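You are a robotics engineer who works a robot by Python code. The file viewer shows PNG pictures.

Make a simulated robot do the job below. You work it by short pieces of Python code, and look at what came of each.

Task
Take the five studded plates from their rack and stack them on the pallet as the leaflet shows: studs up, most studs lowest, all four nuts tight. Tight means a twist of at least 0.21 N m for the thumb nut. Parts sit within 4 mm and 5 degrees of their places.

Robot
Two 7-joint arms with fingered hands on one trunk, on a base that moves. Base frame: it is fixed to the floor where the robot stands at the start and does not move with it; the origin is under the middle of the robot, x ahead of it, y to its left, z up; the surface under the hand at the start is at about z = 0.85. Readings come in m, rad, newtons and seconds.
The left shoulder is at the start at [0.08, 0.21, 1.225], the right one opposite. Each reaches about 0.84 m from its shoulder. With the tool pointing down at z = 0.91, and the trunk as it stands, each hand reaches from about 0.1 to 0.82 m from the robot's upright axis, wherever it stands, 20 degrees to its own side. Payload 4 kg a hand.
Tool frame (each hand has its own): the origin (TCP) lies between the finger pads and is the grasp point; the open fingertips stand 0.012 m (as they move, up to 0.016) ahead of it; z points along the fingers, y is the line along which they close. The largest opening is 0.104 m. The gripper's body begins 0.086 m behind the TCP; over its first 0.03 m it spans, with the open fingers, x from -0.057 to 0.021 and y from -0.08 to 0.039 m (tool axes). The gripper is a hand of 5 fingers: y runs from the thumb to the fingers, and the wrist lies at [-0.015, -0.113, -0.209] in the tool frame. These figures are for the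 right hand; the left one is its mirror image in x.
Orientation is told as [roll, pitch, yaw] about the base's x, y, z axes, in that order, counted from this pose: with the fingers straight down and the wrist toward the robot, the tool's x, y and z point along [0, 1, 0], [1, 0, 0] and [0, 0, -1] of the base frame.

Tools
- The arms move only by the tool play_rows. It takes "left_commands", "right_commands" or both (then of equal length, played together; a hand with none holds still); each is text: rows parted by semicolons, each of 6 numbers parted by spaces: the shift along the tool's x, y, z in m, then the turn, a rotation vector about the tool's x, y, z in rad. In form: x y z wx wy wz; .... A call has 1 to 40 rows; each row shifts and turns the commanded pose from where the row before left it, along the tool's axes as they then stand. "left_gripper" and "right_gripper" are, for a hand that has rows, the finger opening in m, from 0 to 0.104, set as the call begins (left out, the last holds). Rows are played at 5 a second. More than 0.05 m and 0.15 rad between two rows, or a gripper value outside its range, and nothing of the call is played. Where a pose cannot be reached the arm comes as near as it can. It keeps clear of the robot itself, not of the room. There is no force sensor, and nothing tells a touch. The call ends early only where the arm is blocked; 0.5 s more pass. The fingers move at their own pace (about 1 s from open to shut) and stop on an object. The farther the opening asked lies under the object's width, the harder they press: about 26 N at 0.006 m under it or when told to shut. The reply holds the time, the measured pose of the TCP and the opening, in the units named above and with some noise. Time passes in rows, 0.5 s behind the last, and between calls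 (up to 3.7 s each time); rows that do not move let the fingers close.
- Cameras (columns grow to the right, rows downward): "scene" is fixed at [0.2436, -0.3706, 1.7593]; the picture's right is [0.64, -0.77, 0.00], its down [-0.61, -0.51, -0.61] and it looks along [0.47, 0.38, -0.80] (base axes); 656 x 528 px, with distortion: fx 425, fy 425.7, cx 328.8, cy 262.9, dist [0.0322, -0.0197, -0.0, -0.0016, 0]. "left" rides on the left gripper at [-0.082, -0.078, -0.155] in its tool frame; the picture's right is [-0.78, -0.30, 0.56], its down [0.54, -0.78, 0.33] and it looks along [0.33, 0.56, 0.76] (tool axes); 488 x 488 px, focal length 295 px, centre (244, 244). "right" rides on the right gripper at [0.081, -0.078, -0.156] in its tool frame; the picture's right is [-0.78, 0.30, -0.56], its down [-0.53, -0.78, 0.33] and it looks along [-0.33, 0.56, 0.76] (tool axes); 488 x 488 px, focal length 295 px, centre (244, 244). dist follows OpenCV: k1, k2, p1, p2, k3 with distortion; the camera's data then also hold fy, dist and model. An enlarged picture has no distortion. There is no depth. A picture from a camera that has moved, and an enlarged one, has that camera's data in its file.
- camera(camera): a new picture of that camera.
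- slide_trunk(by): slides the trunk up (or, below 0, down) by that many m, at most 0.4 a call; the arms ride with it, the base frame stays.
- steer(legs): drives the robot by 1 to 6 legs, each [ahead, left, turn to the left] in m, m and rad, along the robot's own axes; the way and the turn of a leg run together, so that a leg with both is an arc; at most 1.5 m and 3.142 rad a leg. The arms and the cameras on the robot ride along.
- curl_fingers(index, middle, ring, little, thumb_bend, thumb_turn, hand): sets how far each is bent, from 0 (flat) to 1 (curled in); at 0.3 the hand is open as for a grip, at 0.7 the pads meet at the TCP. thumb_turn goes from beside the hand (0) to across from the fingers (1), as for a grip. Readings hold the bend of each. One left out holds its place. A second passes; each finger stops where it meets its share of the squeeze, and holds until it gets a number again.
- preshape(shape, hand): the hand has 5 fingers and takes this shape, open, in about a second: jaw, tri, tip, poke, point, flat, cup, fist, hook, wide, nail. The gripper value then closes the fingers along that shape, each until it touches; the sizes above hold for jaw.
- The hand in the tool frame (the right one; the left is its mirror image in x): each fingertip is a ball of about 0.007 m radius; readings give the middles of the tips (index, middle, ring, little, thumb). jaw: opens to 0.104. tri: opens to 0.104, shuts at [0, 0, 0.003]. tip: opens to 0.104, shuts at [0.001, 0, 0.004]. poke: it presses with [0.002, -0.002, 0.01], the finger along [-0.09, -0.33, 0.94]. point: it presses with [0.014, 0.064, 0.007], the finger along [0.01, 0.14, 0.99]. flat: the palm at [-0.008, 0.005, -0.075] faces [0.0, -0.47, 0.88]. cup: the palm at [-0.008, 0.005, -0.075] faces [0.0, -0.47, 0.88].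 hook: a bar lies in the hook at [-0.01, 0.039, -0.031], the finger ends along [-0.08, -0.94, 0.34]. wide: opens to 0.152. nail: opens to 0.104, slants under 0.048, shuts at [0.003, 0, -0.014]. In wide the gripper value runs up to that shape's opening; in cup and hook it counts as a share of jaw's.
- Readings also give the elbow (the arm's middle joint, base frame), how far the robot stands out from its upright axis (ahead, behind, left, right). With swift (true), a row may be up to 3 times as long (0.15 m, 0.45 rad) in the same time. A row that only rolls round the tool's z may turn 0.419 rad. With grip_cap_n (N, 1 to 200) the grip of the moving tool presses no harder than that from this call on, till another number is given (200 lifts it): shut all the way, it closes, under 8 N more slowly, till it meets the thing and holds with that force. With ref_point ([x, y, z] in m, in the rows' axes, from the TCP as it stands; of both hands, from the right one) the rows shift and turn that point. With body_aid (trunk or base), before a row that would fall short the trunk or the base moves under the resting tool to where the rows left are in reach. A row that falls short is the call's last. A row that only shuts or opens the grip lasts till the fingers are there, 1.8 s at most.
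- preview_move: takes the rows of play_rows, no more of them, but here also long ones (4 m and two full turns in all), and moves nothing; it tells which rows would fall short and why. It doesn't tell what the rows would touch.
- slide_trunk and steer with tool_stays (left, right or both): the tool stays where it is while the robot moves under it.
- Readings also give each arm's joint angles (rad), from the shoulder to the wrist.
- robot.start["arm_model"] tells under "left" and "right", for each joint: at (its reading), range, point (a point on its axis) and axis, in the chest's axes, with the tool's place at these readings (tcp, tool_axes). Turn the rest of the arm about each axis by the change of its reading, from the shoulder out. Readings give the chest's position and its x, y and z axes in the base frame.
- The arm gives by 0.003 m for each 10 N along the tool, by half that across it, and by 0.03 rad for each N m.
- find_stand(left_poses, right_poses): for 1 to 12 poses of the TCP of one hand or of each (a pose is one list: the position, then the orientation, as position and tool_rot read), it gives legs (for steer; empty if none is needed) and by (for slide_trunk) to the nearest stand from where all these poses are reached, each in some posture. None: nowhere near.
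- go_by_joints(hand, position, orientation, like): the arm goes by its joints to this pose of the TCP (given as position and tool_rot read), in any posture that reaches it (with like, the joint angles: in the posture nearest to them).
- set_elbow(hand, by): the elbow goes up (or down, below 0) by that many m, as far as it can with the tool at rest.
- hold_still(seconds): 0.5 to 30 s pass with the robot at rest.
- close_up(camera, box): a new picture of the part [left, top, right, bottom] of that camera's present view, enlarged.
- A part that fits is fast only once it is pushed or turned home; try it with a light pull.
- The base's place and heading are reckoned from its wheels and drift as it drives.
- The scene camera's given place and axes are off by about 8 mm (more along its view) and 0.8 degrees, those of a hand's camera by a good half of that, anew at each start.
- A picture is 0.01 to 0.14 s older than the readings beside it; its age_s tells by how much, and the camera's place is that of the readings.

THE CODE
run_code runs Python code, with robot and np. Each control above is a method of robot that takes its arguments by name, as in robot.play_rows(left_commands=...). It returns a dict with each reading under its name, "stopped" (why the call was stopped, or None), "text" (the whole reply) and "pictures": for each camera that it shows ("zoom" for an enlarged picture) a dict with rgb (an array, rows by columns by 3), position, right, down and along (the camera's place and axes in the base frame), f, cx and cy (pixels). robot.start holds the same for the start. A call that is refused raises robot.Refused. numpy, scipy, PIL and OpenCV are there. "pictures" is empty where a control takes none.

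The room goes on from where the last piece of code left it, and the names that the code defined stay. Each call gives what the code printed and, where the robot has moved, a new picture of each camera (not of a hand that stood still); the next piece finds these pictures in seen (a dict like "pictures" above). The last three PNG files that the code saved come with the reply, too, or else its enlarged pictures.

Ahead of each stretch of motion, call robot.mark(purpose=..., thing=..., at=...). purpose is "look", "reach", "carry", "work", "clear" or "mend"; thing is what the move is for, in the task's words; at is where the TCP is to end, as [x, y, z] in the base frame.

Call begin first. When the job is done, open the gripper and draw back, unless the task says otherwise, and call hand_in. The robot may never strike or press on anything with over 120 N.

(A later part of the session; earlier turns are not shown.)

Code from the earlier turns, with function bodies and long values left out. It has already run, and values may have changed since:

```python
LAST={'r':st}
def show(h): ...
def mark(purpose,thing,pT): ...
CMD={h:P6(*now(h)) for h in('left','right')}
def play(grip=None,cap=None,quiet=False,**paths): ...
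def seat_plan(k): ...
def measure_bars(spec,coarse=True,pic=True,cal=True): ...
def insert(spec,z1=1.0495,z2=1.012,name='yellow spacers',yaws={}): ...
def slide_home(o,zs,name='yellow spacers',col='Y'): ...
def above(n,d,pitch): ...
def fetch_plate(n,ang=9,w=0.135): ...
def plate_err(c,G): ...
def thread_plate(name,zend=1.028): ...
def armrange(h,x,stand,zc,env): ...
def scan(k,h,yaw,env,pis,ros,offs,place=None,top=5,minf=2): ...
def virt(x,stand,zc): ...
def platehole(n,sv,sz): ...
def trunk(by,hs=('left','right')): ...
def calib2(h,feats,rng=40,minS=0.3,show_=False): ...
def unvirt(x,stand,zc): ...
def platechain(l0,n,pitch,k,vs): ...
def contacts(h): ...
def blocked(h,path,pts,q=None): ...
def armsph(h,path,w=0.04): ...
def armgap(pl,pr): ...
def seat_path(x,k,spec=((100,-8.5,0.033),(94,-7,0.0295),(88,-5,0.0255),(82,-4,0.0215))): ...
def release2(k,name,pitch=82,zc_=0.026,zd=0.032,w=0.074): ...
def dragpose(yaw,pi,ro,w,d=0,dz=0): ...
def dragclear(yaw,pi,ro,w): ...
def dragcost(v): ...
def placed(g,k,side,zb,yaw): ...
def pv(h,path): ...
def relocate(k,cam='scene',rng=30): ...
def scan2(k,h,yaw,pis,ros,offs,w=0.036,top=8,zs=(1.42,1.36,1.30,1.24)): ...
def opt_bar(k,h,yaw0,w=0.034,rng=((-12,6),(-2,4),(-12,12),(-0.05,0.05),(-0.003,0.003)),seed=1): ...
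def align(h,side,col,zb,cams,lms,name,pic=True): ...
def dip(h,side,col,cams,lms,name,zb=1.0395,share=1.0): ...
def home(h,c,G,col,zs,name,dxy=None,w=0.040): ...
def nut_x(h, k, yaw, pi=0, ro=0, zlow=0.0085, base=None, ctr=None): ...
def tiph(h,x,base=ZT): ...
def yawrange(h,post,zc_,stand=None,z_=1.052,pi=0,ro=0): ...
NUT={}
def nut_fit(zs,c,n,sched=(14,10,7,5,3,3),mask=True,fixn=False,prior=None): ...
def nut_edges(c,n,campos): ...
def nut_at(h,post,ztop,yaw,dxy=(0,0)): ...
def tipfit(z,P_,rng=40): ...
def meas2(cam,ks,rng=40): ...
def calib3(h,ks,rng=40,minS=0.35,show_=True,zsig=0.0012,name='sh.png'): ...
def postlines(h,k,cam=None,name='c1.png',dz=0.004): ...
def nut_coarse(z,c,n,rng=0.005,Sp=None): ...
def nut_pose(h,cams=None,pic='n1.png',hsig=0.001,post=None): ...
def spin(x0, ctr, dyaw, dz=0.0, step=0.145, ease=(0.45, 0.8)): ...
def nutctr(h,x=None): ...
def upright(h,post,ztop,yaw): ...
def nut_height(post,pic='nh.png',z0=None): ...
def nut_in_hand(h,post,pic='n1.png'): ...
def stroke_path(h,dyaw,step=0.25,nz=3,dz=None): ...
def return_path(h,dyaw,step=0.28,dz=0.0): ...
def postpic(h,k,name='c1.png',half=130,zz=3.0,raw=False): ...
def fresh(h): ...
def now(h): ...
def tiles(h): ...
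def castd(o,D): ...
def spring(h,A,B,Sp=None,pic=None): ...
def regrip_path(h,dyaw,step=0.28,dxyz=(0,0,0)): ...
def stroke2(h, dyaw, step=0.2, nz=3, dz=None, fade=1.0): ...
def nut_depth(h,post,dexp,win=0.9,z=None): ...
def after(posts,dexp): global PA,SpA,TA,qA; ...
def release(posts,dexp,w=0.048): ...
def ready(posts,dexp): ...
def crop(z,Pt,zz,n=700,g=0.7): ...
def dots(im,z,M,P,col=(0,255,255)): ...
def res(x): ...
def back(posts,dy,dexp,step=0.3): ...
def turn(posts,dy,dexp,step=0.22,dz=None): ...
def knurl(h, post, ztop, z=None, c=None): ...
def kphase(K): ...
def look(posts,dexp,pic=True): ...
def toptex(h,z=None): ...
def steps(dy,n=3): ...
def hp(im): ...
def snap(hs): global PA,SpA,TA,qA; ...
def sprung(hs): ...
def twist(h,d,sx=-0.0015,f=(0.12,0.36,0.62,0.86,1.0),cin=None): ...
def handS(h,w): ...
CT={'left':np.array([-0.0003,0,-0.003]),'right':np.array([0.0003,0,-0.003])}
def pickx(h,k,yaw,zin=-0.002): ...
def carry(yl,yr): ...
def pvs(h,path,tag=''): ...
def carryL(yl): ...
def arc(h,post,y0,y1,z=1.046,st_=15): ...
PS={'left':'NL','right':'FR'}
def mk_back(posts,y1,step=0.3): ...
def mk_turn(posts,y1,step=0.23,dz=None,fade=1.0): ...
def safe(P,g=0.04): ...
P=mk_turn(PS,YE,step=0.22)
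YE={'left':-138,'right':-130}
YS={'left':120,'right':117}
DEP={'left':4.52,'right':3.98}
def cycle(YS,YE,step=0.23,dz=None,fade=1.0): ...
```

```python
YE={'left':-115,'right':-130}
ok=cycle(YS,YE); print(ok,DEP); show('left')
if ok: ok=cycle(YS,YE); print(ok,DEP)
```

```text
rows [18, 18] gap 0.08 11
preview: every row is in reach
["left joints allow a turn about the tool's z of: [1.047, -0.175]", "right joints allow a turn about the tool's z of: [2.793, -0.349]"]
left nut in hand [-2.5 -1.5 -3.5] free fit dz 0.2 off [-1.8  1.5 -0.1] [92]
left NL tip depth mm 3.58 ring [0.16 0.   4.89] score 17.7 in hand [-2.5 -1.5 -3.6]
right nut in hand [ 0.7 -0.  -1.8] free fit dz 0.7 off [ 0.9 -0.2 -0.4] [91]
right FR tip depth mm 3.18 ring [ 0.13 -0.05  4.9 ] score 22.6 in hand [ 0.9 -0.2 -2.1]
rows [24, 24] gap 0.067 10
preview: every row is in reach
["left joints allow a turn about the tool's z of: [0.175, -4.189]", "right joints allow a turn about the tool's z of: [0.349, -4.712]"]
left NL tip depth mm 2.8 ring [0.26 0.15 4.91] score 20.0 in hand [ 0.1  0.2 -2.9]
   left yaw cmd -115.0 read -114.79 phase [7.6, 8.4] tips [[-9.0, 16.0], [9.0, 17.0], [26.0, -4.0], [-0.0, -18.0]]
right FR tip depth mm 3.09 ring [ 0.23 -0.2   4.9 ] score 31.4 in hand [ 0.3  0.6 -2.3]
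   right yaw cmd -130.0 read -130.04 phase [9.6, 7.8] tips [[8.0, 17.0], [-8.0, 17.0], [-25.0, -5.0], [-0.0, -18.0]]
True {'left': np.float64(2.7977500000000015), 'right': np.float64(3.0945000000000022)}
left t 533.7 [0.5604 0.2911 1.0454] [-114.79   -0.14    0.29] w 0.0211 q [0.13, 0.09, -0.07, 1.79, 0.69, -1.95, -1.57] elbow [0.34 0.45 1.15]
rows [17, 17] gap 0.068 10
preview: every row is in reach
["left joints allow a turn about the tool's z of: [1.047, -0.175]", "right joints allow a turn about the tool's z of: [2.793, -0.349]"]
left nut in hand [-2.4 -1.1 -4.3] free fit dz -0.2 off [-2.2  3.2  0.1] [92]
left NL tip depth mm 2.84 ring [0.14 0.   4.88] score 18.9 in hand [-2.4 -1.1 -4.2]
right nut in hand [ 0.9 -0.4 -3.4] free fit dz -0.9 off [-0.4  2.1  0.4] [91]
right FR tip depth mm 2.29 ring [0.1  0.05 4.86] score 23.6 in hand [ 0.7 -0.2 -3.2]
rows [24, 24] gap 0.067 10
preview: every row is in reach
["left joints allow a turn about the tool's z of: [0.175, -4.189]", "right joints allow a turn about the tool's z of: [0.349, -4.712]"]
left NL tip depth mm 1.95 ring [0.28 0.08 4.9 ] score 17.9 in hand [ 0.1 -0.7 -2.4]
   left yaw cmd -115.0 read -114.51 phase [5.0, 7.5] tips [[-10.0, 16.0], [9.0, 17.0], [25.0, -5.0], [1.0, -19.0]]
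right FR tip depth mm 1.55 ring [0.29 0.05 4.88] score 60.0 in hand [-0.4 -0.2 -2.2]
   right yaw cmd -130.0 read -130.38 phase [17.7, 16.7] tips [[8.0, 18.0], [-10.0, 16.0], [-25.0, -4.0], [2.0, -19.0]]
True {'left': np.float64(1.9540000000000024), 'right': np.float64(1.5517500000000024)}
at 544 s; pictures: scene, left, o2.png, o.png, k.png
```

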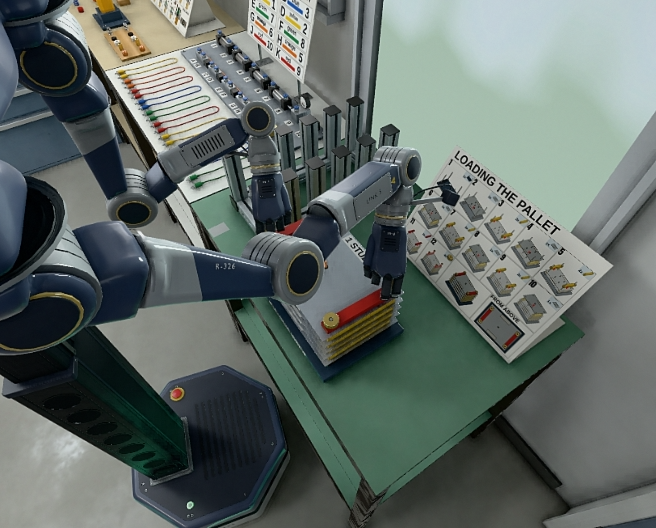

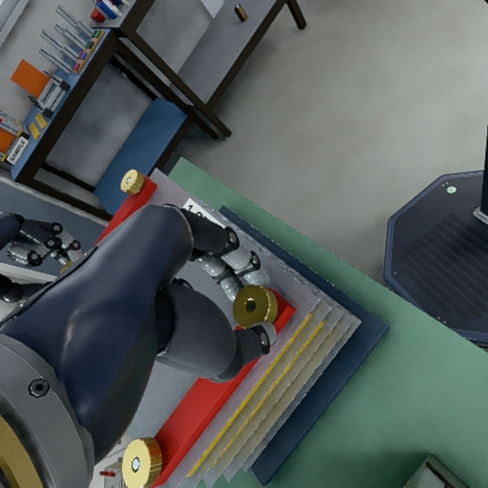

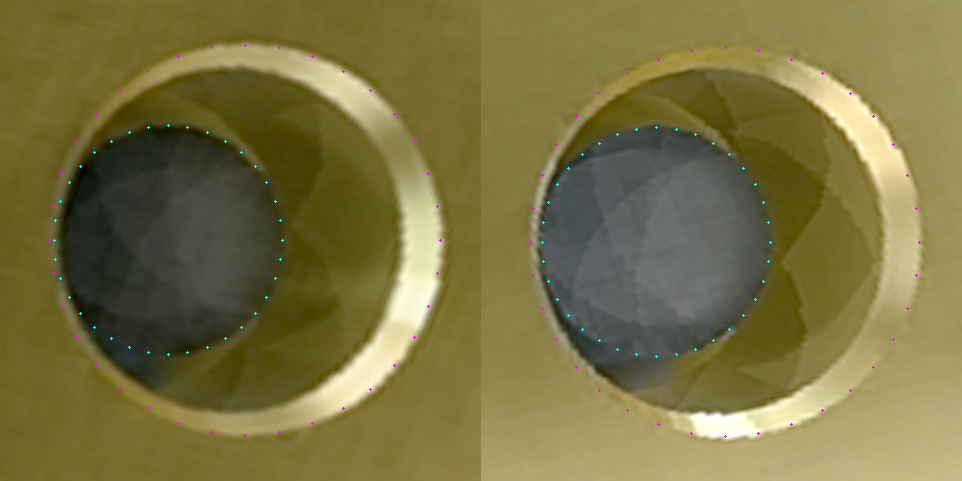

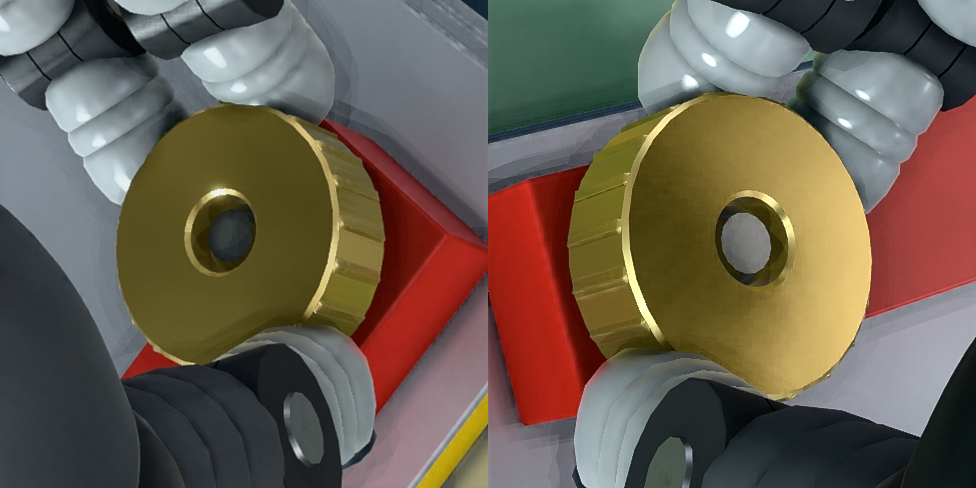

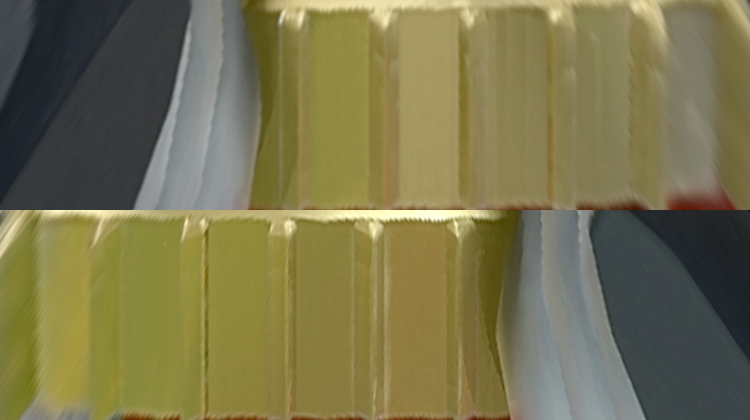

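```python
CT['left'][2]=-0.0027; CT['right'][2]=-0.0028
ok=cycle(YS,YE); print(ok,DEP)
```

```text
rows [17, 17] gap 0.068 10
preview: every row is in reach
["left joints allow a turn about the tool's z of: [1.047, -0.175]", "right joints allow a turn about the tool's z of: [2.793, -0.349]"]
left nut in hand [-2.2 -1.1 -4.6] free fit dz -0.4 off [-0.6  1.   0.2] [92]
left NL tip depth mm 2.01 ring [0.15 0.05 4.88] score 19.5 in hand [-2.1 -1.  -4.4]
right nut in hand [ 0.2  0.4 -2.8] free fit dz 1.2 off [ 0.1  0.8 -0.6] [92]
right FR tip depth mm 1.49 ring [0.15 0.   4.89] score 28.5 in hand [ 0.3  0.3 -3.2]
rows [24, 24] gap 0.067 10
preview: every row is in reach
["left joints allow a turn about the tool's z of: [0.175, -4.189]", "right joints allow a turn about the tool's z of: [0.349, -4.712]"]
left NL tip depth mm 1.21 ring [0.29 0.2  4.9 ] score 22.0 in hand [-0.1 -0.6 -1.6]
   left yaw cmd -115.0 read -114.92 phase [9.1, 10.3] tips [[-9.0, 15.0], [10.0, 16.0], [25.0, -5.0], [-2.0, -19.0]]
right FR tip depth mm 0.71 ring [ 0.23 -0.15  4.9 ] score 60.0 in hand [ 0.9 -0.4 -2.4]
   right yaw cmd -130.0 read -129.83 phase [15.5, 14.5] tips [[9.0, 16.0], [-8.0, 15.0], [-24.0, -3.0], [1.0, -19.0]]
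True {'left': np.float64(1.2102500000000034), 'right': np.float64(0.709000000000002)}
at 554 s; pictures: scene, o2.png, o.png, k.png
```

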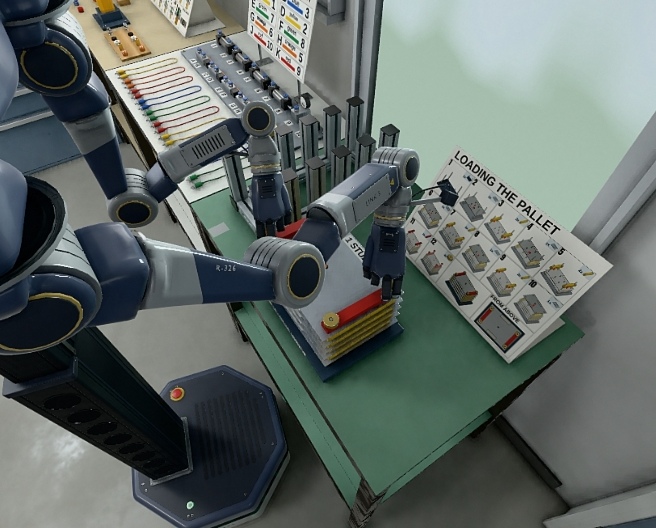

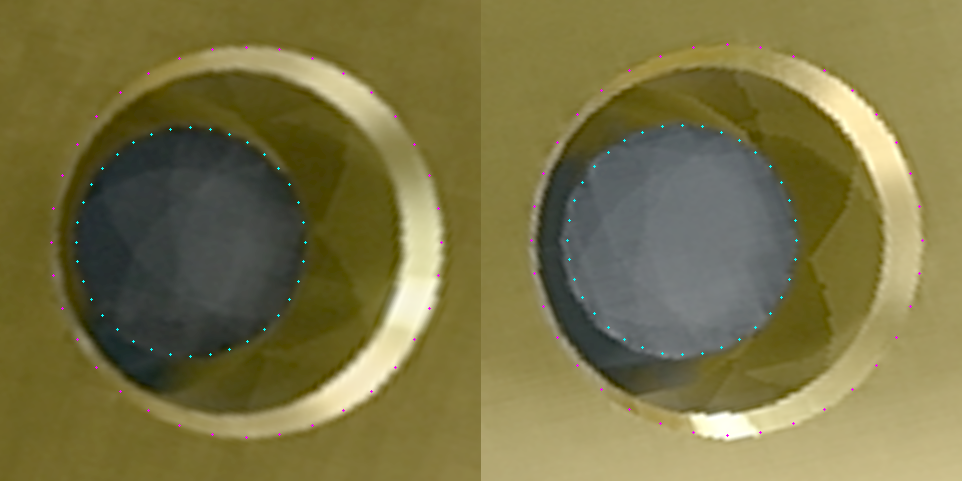

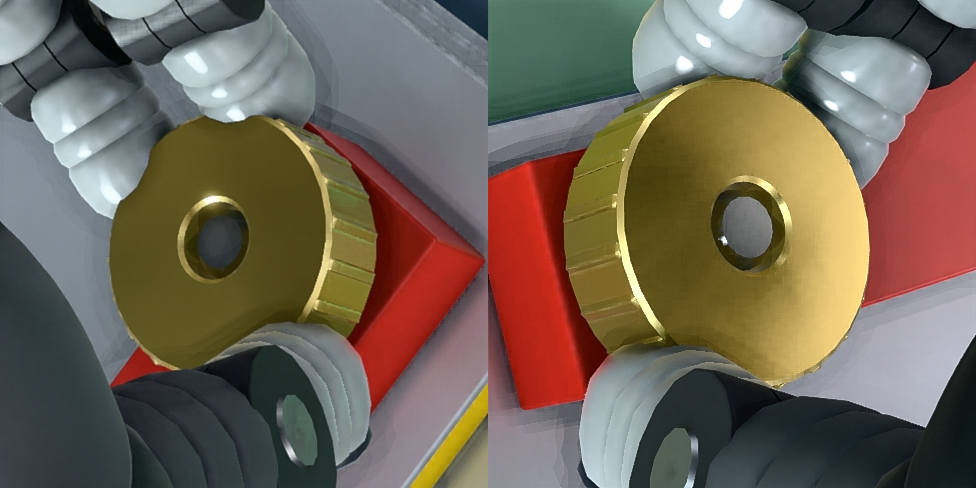

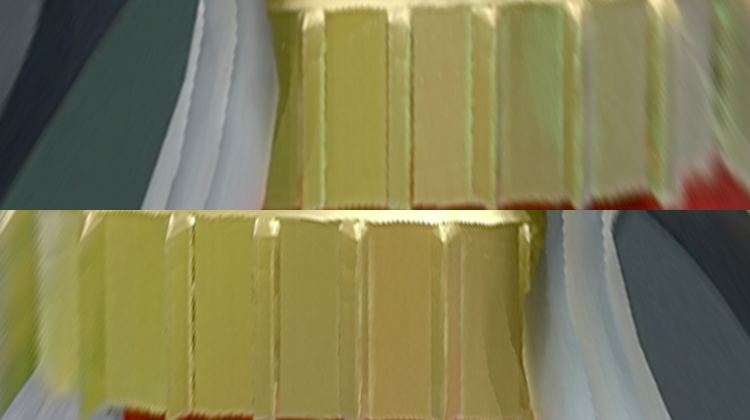

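```python
ok=cycle({'left':120,'right':75},{'left':-115,'right':-15},fade=1.0); print(ok,DEP)
```

```text
rows [17, 17] gap 0.037 11
[0.15, 0.145, 0.139, 0.13, 0.128, 0.125, 0.13, 0.123, 0.1, 0.088, 0.051, 0.037, 0.068, 0.081, 0.097, 0.121, 0.136]
False {'left': np.float64(1.2102500000000034), 'right': np.float64(0.709000000000002)}
at 554 s; pictures: none, as the robot has not moved
```

```python
def mk_back(posts,y1,step=0.3):
    return {h:[CMD[h].copy()]+regrip_path(h,y1[h]-CMD[h][3],step=step*(1.0 if h=='right' else 0.93)) for h in posts}
ok=cycle({'left':120,'right':90},{'left':-115,'right':0},fade=1.0); print(ok,DEP)
```

```text
rows [18, 16] gap 0.075 10
preview: every row is in reach
["left joints allow a turn about the tool's z of: [1.047, -0.175]", "right joints allow a turn about the tool's z of: [2.269, -0.873]"]
left nut in hand [-2.9 -1.5 -3.2] free fit dz -0.2 off [-1.5  2.1  0.1] [92]
left NL tip depth mm 1.21 ring [0.14 0.   4.88] score 15.4 in hand [-2.9 -1.5 -3.2]
right nut in hand [-0.1  0.6 -1.8] free fit dz -0.2 off [-0.5  1.5  0.1] [85]
right FR tip depth mm 0.57 ring [0.13 0.   4.93] score 49.8 in hand [-0.3  0.7 -1.7]
rows [23, 23] gap 0.116 22
preview: every row is in reach
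["left joints allow a turn about the tool's z of: [0.175, -4.189]", "right joints allow a turn about the tool's z of: [2.618, -2.443]"]
left NL tip depth mm 0.43 ring [0.24 0.1  4.88] score 38.5 in hand [ 0.7 -0.7 -2.7]
   left yaw cmd -115.0 read -114.36 phase [13.0, 12.4] tips [[-9.0, 16.0], [9.0, 17.0], [25.0, -4.0], [0.0, -18.0]]
right FR tip depth mm 0.32 ring [ 0.13 -0.02  4.9 ] score 54.5 in hand [ 0.  -0.5 -2.9]
   right yaw cmd 0.0 read 0.43 phase [3.2, 3.4] tips [[8.0, 16.0], [-9.0, 16.0], [-25.0, -4.0], [0.0, -20.0]]
True {'left': np.float64(0.4265000000000042), 'right': np.float64(0.31650000000000267)}
at 565 s; pictures: scene, right, o2.png, o.png, k.png
```

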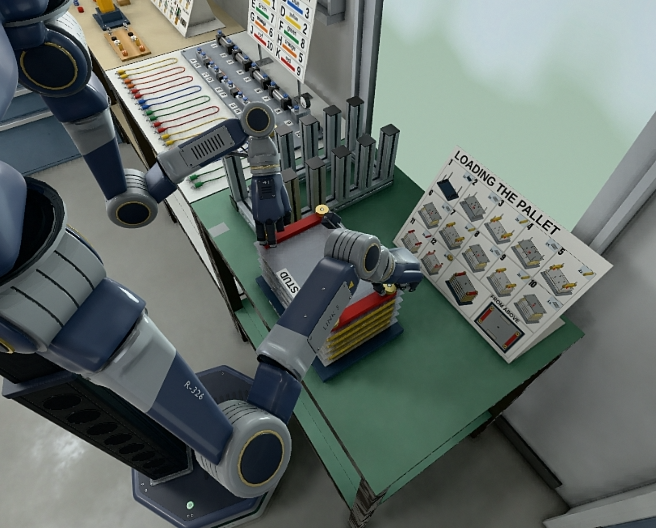

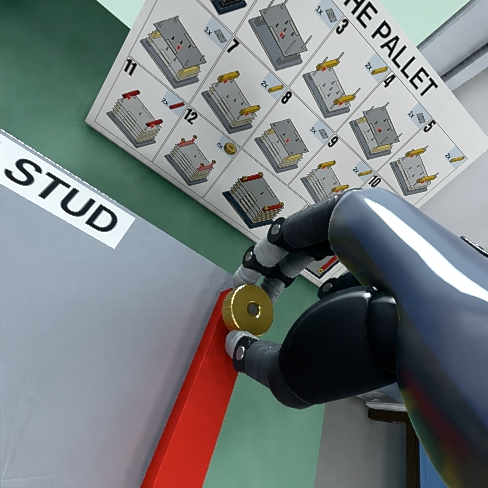

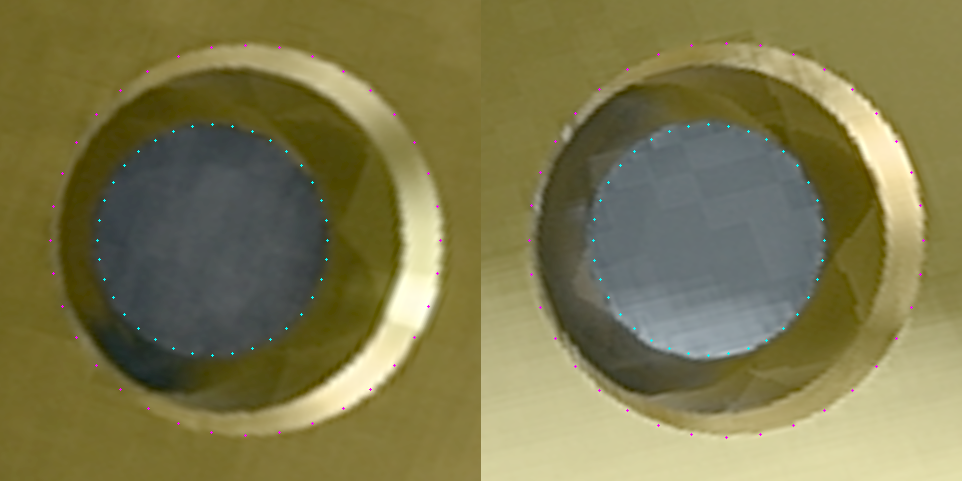

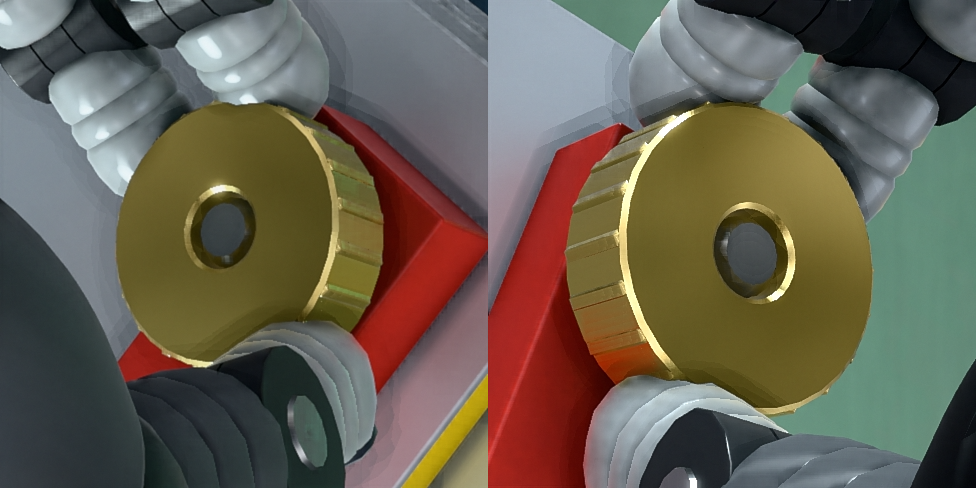

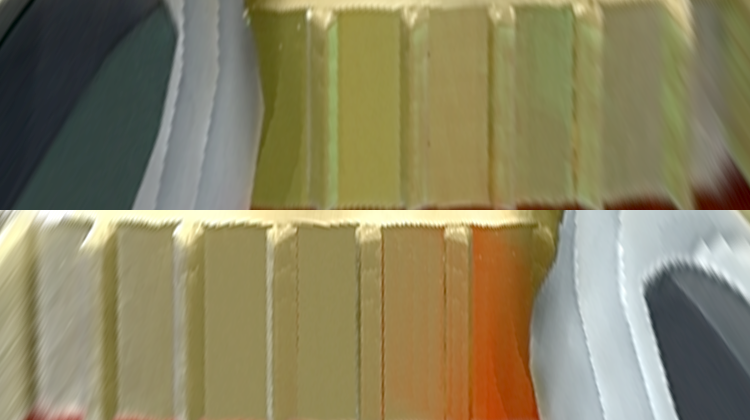

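```python
NUT['left']=(CT['left'].copy(),np.array([0,0,-1.]))
P=mk_back({'left':'NL'},{'left':40}); P['right']=twist('right',-27,sx=-0.0005)
if safe(P):
    mark('work','thumb nuts',P['right'][-1]); r=play(**P,grip={'left':0.048},quiet=True)
    ready({'left':'NL'},DEP); LA=look(PS,{'left':0.43,'right':0.3}); snap(['right'])
```

```text
rows [13, 5] gap 0.039 12
[0.113, 0.111, 0.112, 0.118, 0.127, 0.131, 0.13, 0.131, 0.121, 0.092, 0.065, 0.047, 0.039]
at 565 s; pictures: none, as the robot has not moved
```

```python
P=mk_back({'left':'NL'},{'left':20}); P['right']=twist('right',-27,sx=-0.0005)
if safe(P):
    mark('work','thumb nuts',P['right'][-1]); r=play(**P,grip={'left':0.048},quiet=True)
    ready({'left':'NL'},DEP); LA=look(PS,{'left':0.43,'right':0.3}); snap(['right'])
```

```text
rows [11, 5] gap 0.067 10
preview: every row is in reach
["left joints allow a turn about the tool's z of: [2.443, -1.92]", "right joints allow a turn about the tool's z of: [2.094, -2.793]"]
left nut in hand [-1.4  0.9 -3.7] free fit dz -0.0 off [1.4 1.6 0. ] [92]
left NL tip depth mm 0.47 ring [ 0.13 -0.05  4.88] score 60.0 in hand [-1.4  0.9 -3.7]
left NL tip depth mm 0.47 ring [ 0.16 -0.07  4.89] score 60.0 in hand [-1.4  0.9 -3.7]
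   left yaw cmd 20.0 read 20.56 phase [13.3, 13.9] tips [[-9.0, 31.0], [9.0, 30.0], [25.0, -7.0], [0.0, -32.0]]
right FR tip depth mm 0.28 ring [0.29 0.1  4.9 ] score 59.2 in hand [ 1.  -0.7 -2.7]
   right yaw cmd -27.0 read -26.66 phase [0.8, 16.9] tips [[9.0, 14.0], [-10.0, 12.0], [-25.0, -4.0], [-1.0, -17.0]]
at 568 s; pictures: scene, right, left, o2.png, o.png, k.png
```

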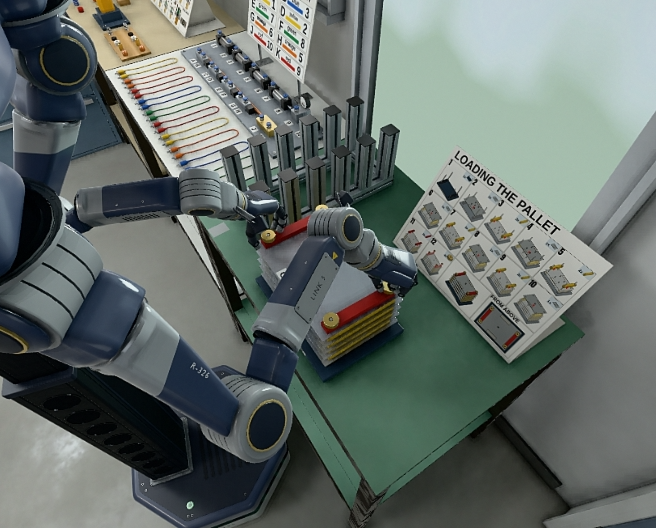

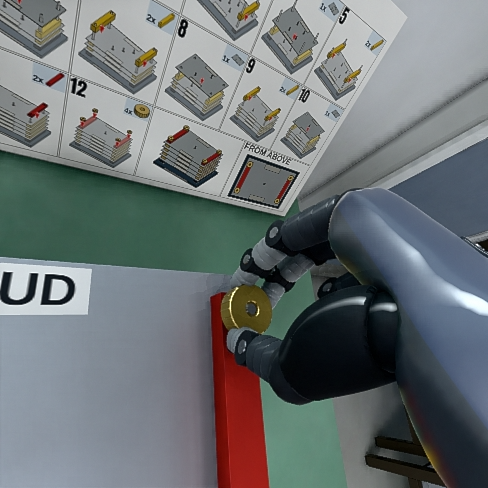

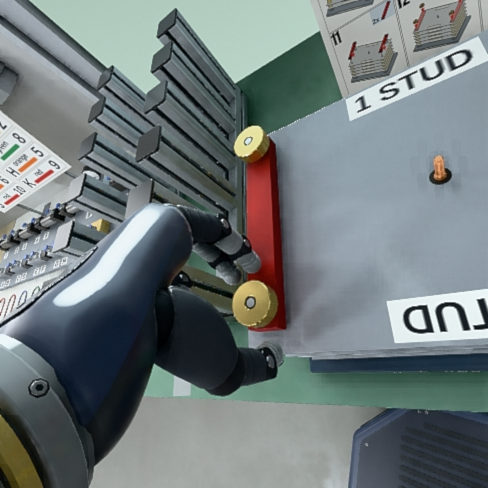

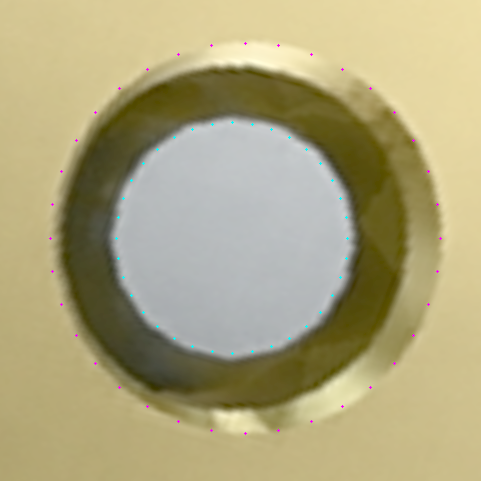

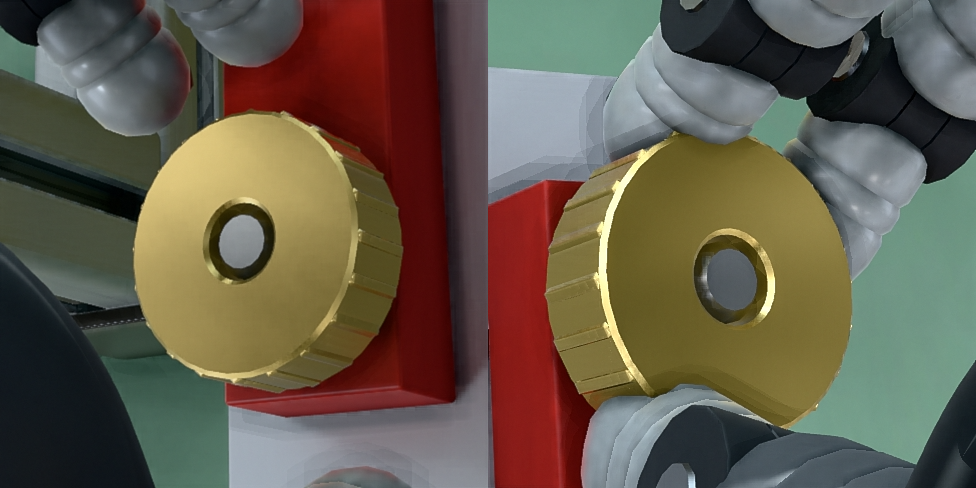

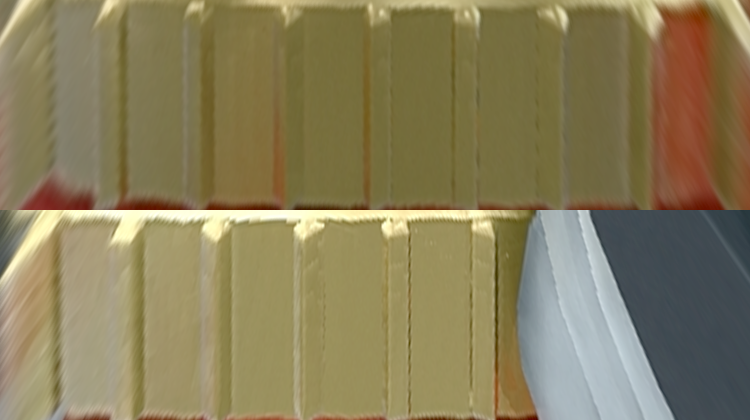

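```python
print(LAST['r']['right_fingertips'],LAST['r']['right_bend'])
P={'left':stroke2('left',-81,step=0.16,dz=-0.0002,fade=0.5,nz=4),'right':twist('right',-14,sx=0.0,f=(0.25,0.7,1.0))}
if safe(P):
    mark('work','thumb nuts',P['right'][-1]); r=play(**P,grip={'left':0.0},cap=200,quiet=True); NUT['left']=(CT['left'].copy(),np.array([0,0,-1.]))
    LB=look(PS,{'left':0.2,'right':0.3}); snap(['right']); print(LAST['r']['right_fingertips'],LAST['r']['right_bend'])
```

```text
[[0.0093, 0.0143, 0.0037], [-0.0105, 0.0125, 0.0044], [-0.0252, -0.0037, -0.0646], [-0.0366, -0.0064, -0.0709], [-0.0012, -0.0172, 0.0024]] [0.64, 0.65, 1.0, 1.0, 0.62, 1.0]
rows [15, 3] gap 0.056 2
preview: every row is in reach
["left joints allow a turn about the tool's z of: [1.047, -3.316]", "right joints allow a turn about the tool's z of: [1.92, -3.142]"]
left NL tip depth mm 0.32 ring [ 0.19 -0.02  4.84] score 56.1 in hand [ 1.  -0.2 -2.3]
   left yaw cmd -61.0 read -60.56 phase [4.2, 4.1] tips [[-10.0, 17.0], [10.0, 18.0], [26.0, -4.0], [-0.0, -18.0]]
right FR tip depth mm 0.26 ring [0.2  0.13 4.88] score 60.0 in hand [ 4.2 -1.4 -3. ]
   right yaw cmd -41.0 read -40.79 phase [12.4, 11.3] tips [[6.0, 18.0], [-8.0, 10.0], [-25.0, -4.0], [-0.0, -17.0]]
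[[0.0063, 0.0175, 0.0035], [-0.0084, 0.0099, 0.0042], [-0.0252, -0.0037, -0.0646], [-0.0366, -0.0064, -0.0709], [-0.0004, -0.0172, 0.0018]] [0.62, 0.68, 1.0, 1.0, 0.62, 1.0]
at 571 s; pictures: scene, right, left, o.png, k.png
```

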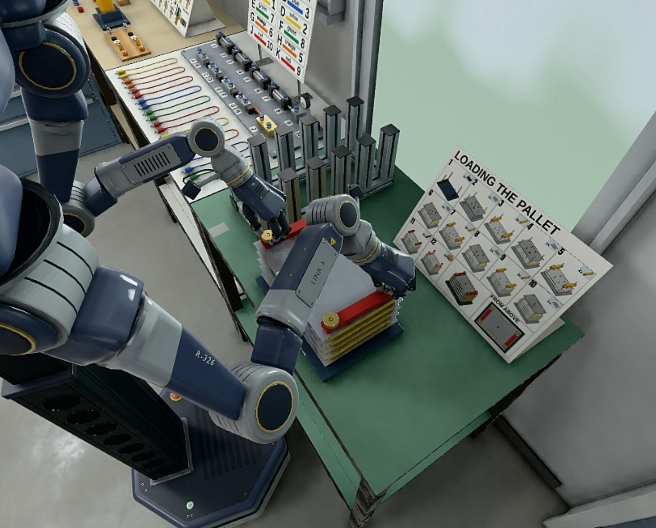

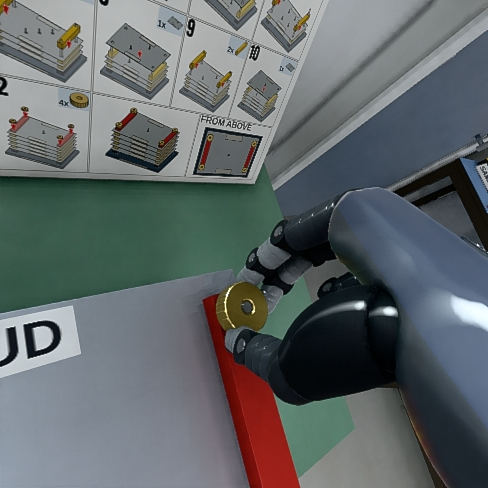

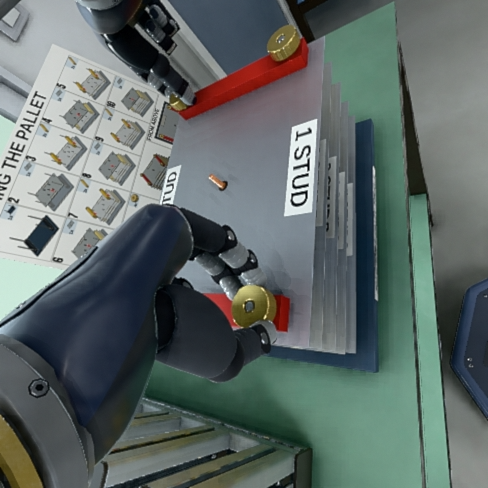

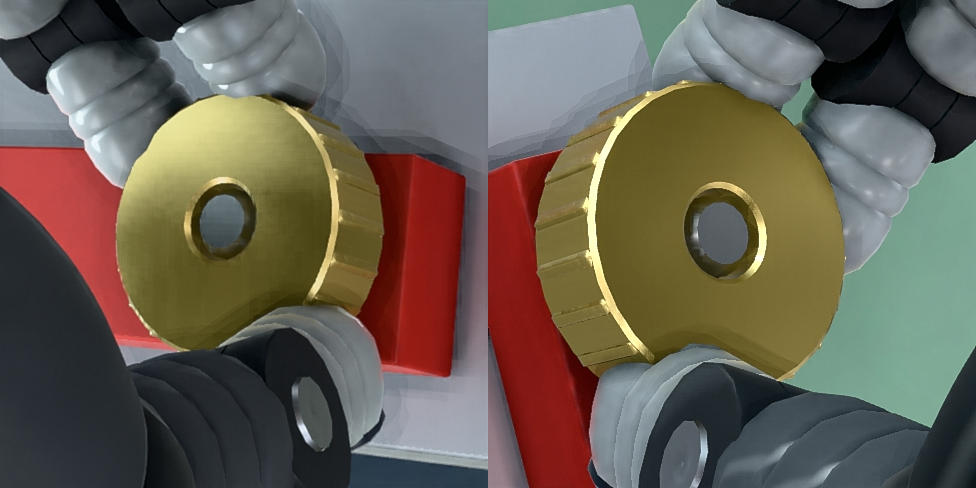

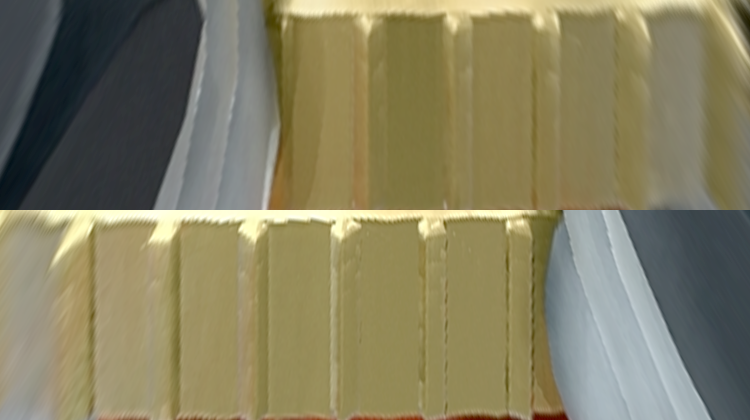

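```python
NUT['right']=(np.array([0.0005,-0.0005,-0.003]),np.array([0,0,-1.]))
pr=[CMD['right'].copy()]*2+regrip_path('right',30,step=0.2)
P={'left':twist('left',-27,sx=0.0),'right':pr}
if safe(P):
    mark('work','thumb nuts',P['right'][-1]); r=play(**P,grip={'right':0.046},quiet=True)
    LC=look(PS,{'left':0.2,'right':0.3})
```

```text
rows [5, 7] gap 0.114 4
preview: every row is in reach
["left joints allow a turn about the tool's z of: [0.524, -3.84]", "right joints allow a turn about the tool's z of: [2.443, -2.618]"]
left NL tip depth mm 0.14 ring [0.05 0.13 4.86] score 59.1 in hand [ 0.5  0.2 -2.3]
   left yaw cmd -88.0 read -87.54 phase [15.3, 16.8] tips [[-8.0, 16.0], [10.0, 18.0], [26.0, -4.0], [-1.0, -18.0]]
right FR tip depth mm 0.26 ring [0.13 0.   4.88] score 53.2 in hand [ 0.3  0.3 -2.6]
   right yaw cmd -11.0 read -10.86 phase [13.8, 12.4] tips [[8.0, 30.0], [-10.0, 29.0], [-25.0, -7.0], [-0.0, -31.0]]
at 573 s; pictures: scene, right, left, o.png, k.png
```

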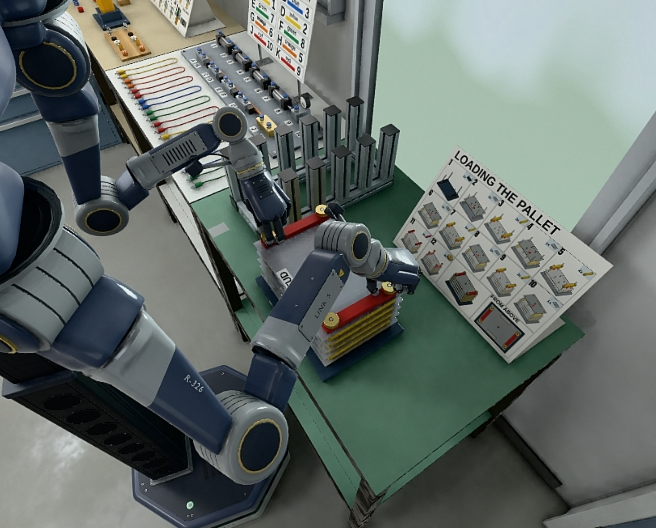

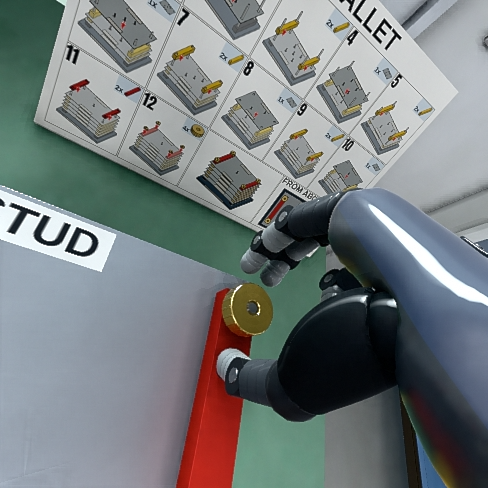

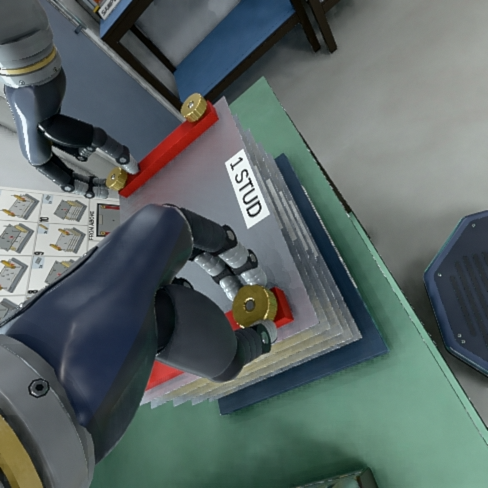

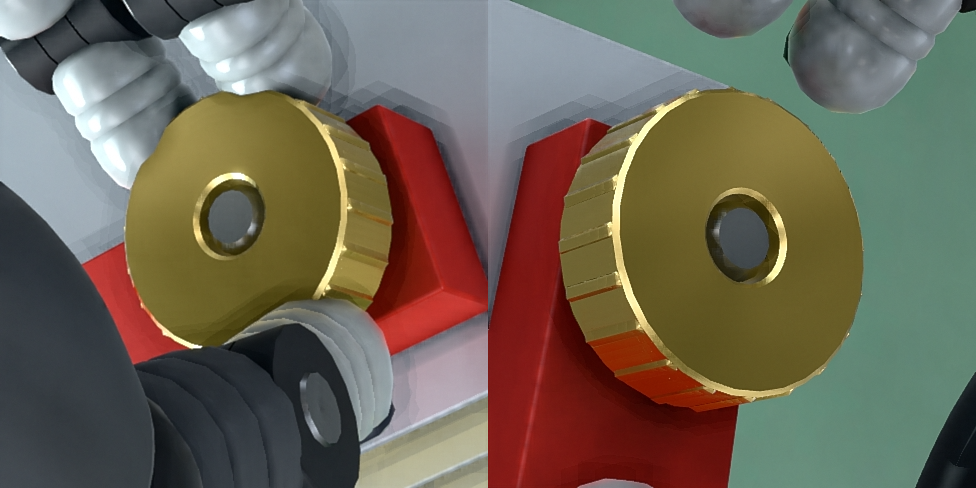

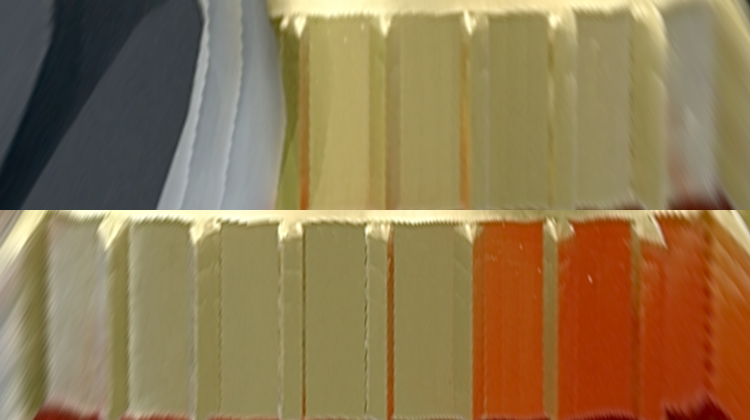

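```python
P={'right':[CMD['right'].copy()]*4+twist('right',-14,sx=0,f=(0.25,0.7,1.0))}; P['left']=[CMD['left'].copy()]*4+twist('left',-14,sx=0.0,f=(0.25,0.7,1.0))
if safe(P):
    mark('work','thumb nuts',P['right'][-1]); r=play(**P,grip={'right':0.0},cap=200,quiet=True)
    LD=look(PS,{'left':0.15,'right':0.25})
    if all(abs(LD[h][2][0]-CT[h][0])<0.0035 for h in PS):
        P={h:twist(h,-14,sx=float(np.clip(LD[h][2][0]-CT[h][0],-0.002,0.002))*0.5,f=(0.25,0.7,1.0)) for h in PS}
        if safe(P):
            r=play(**P,quiet=True); LE=look(PS,{'left':0.15,'right':0.25})
    snap(['left','right'])
```

```text
rows [7, 7] gap 0.11 5
preview: every row is in reach
["left joints allow a turn about the tool's z of: [0.349, -4.014]", "right joints allow a turn about the tool's z of: [2.269, -2.793]"]
left NL tip depth mm 0.15 ring [0.18 0.03 4.88] score 49.2 in hand [ 0.6 -0.2 -2.8]
   left yaw cmd -102.0 read -101.64 phase [17.7, 2.3] tips [[-8.0, 17.0], [10.0, 18.0], [26.0, -4.0], [-1.0, -18.0]]
right FR tip depth mm 0.25 ring [0.29 0.1  4.86] score 59.9 in hand [-0.4  0.2 -2.5]
   right yaw cmd -25.0 read -24.9 phase [13.1, 12.7] tips [[8.0, 16.0], [-7.0, 18.0], [-25.0, -5.0], [-3.0, -16.0]]
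rows [3, 3] gap 0.111 0
preview: every row is in reach
["left joints allow a turn about the tool's z of: [0.175, -4.189]", "right joints allow a turn about the tool's z of: [1.92, -3.142]"]
left NL tip depth mm 0.07 ring [0.28 0.23 4.89] score 28.5 in hand [ 0.3  0.3 -2.2]
   left yaw cmd -116.0 read -115.57 phase [6.3, 9.7] tips [[-8.0, 18.0], [10.0, 18.0], [26.0, -4.0], [-1.0, -18.0]]
right FR tip depth mm 0.23 ring [0.2  0.1  4.88] score 59.9 in hand [-0.8  0.2 -2.8]
   right yaw cmd -39.0 read -38.22 phase [9.3, 7.2] tips [[10.0, 17.0], [-10.0, 18.0], [-26.0, -4.0], [-3.0, -16.0]]
at 577 s; pictures: scene, right, left, o.png, k.png
```

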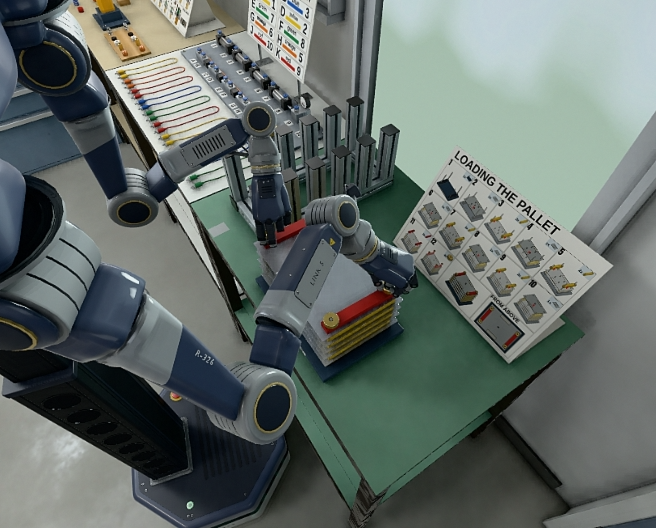

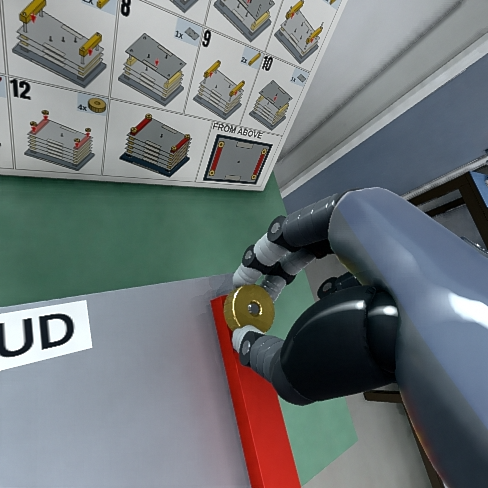

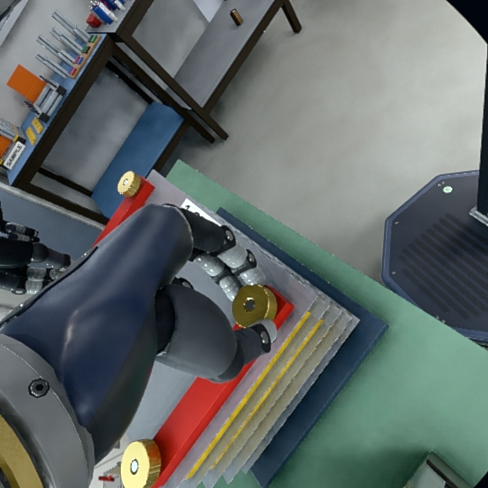

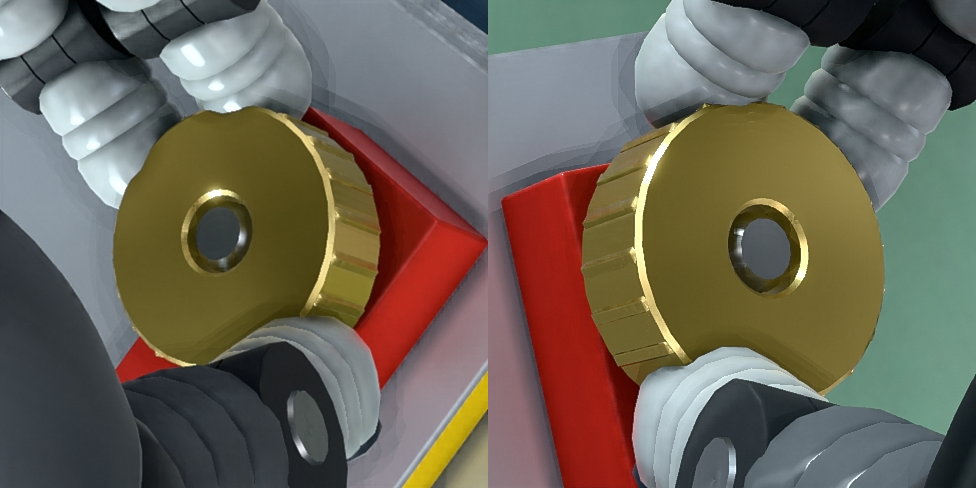

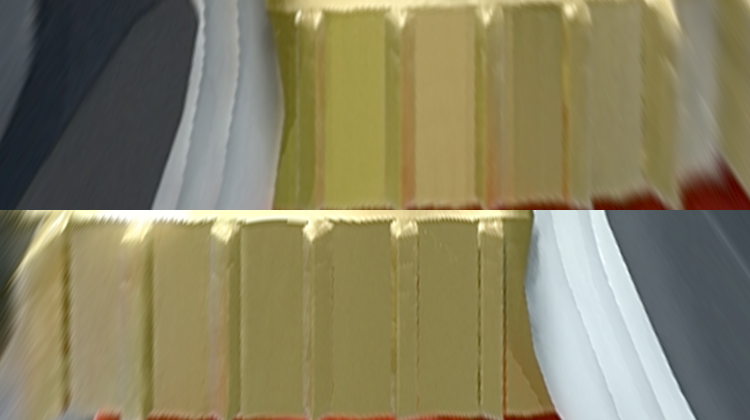

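```python
NUT['left']=(np.array([0.0,0.0,-0.0025]),np.array([0,0,-1.]))
P={'left':[CMD['left'].copy()]*1+regrip_path('left',76,step=0.25),'right':twist('right',-14,sx=-0.0006,f=(0.25,0.7,1.0))}
if safe(P):
    mark('work','thumb nuts',P['right'][-1]); r=play(**P,grip={'left':0.046},quiet=True)
    LF=look(PS,{'left':0.1,'right':0.22}); snap(['right'])
```

```text
rows [8, 3] gap 0.118 1
preview: every row is in reach
["left joints allow a turn about the tool's z of: [1.396, -2.443]", "right joints allow a turn about the tool's z of: [1.745, -3.316]"]
left NL tip depth mm -0.02 ring [ 0.11 -0.05  4.89] score 59.9 in hand [ 1.3 -0.9 -3. ]
   left yaw cmd -40.0 read -39.6 phase [10.0, 10.3] tips [[-9.0, 30.0], [10.0, 30.0], [25.0, -7.0], [-0.0, -32.0]]
right FR tip depth mm 0.28 ring [0.29 0.13 4.88] score 60.0 in hand [ 0.3 -0.4 -2.7]
   right yaw cmd -53.0 read -52.21 phase [13.1, 12.1] tips [[9.0, 17.0], [-8.0, 16.0], [-26.0, -4.0], [0.0, -17.0]]
at 580 s; pictures: scene, right, left, o.png, k.png
```

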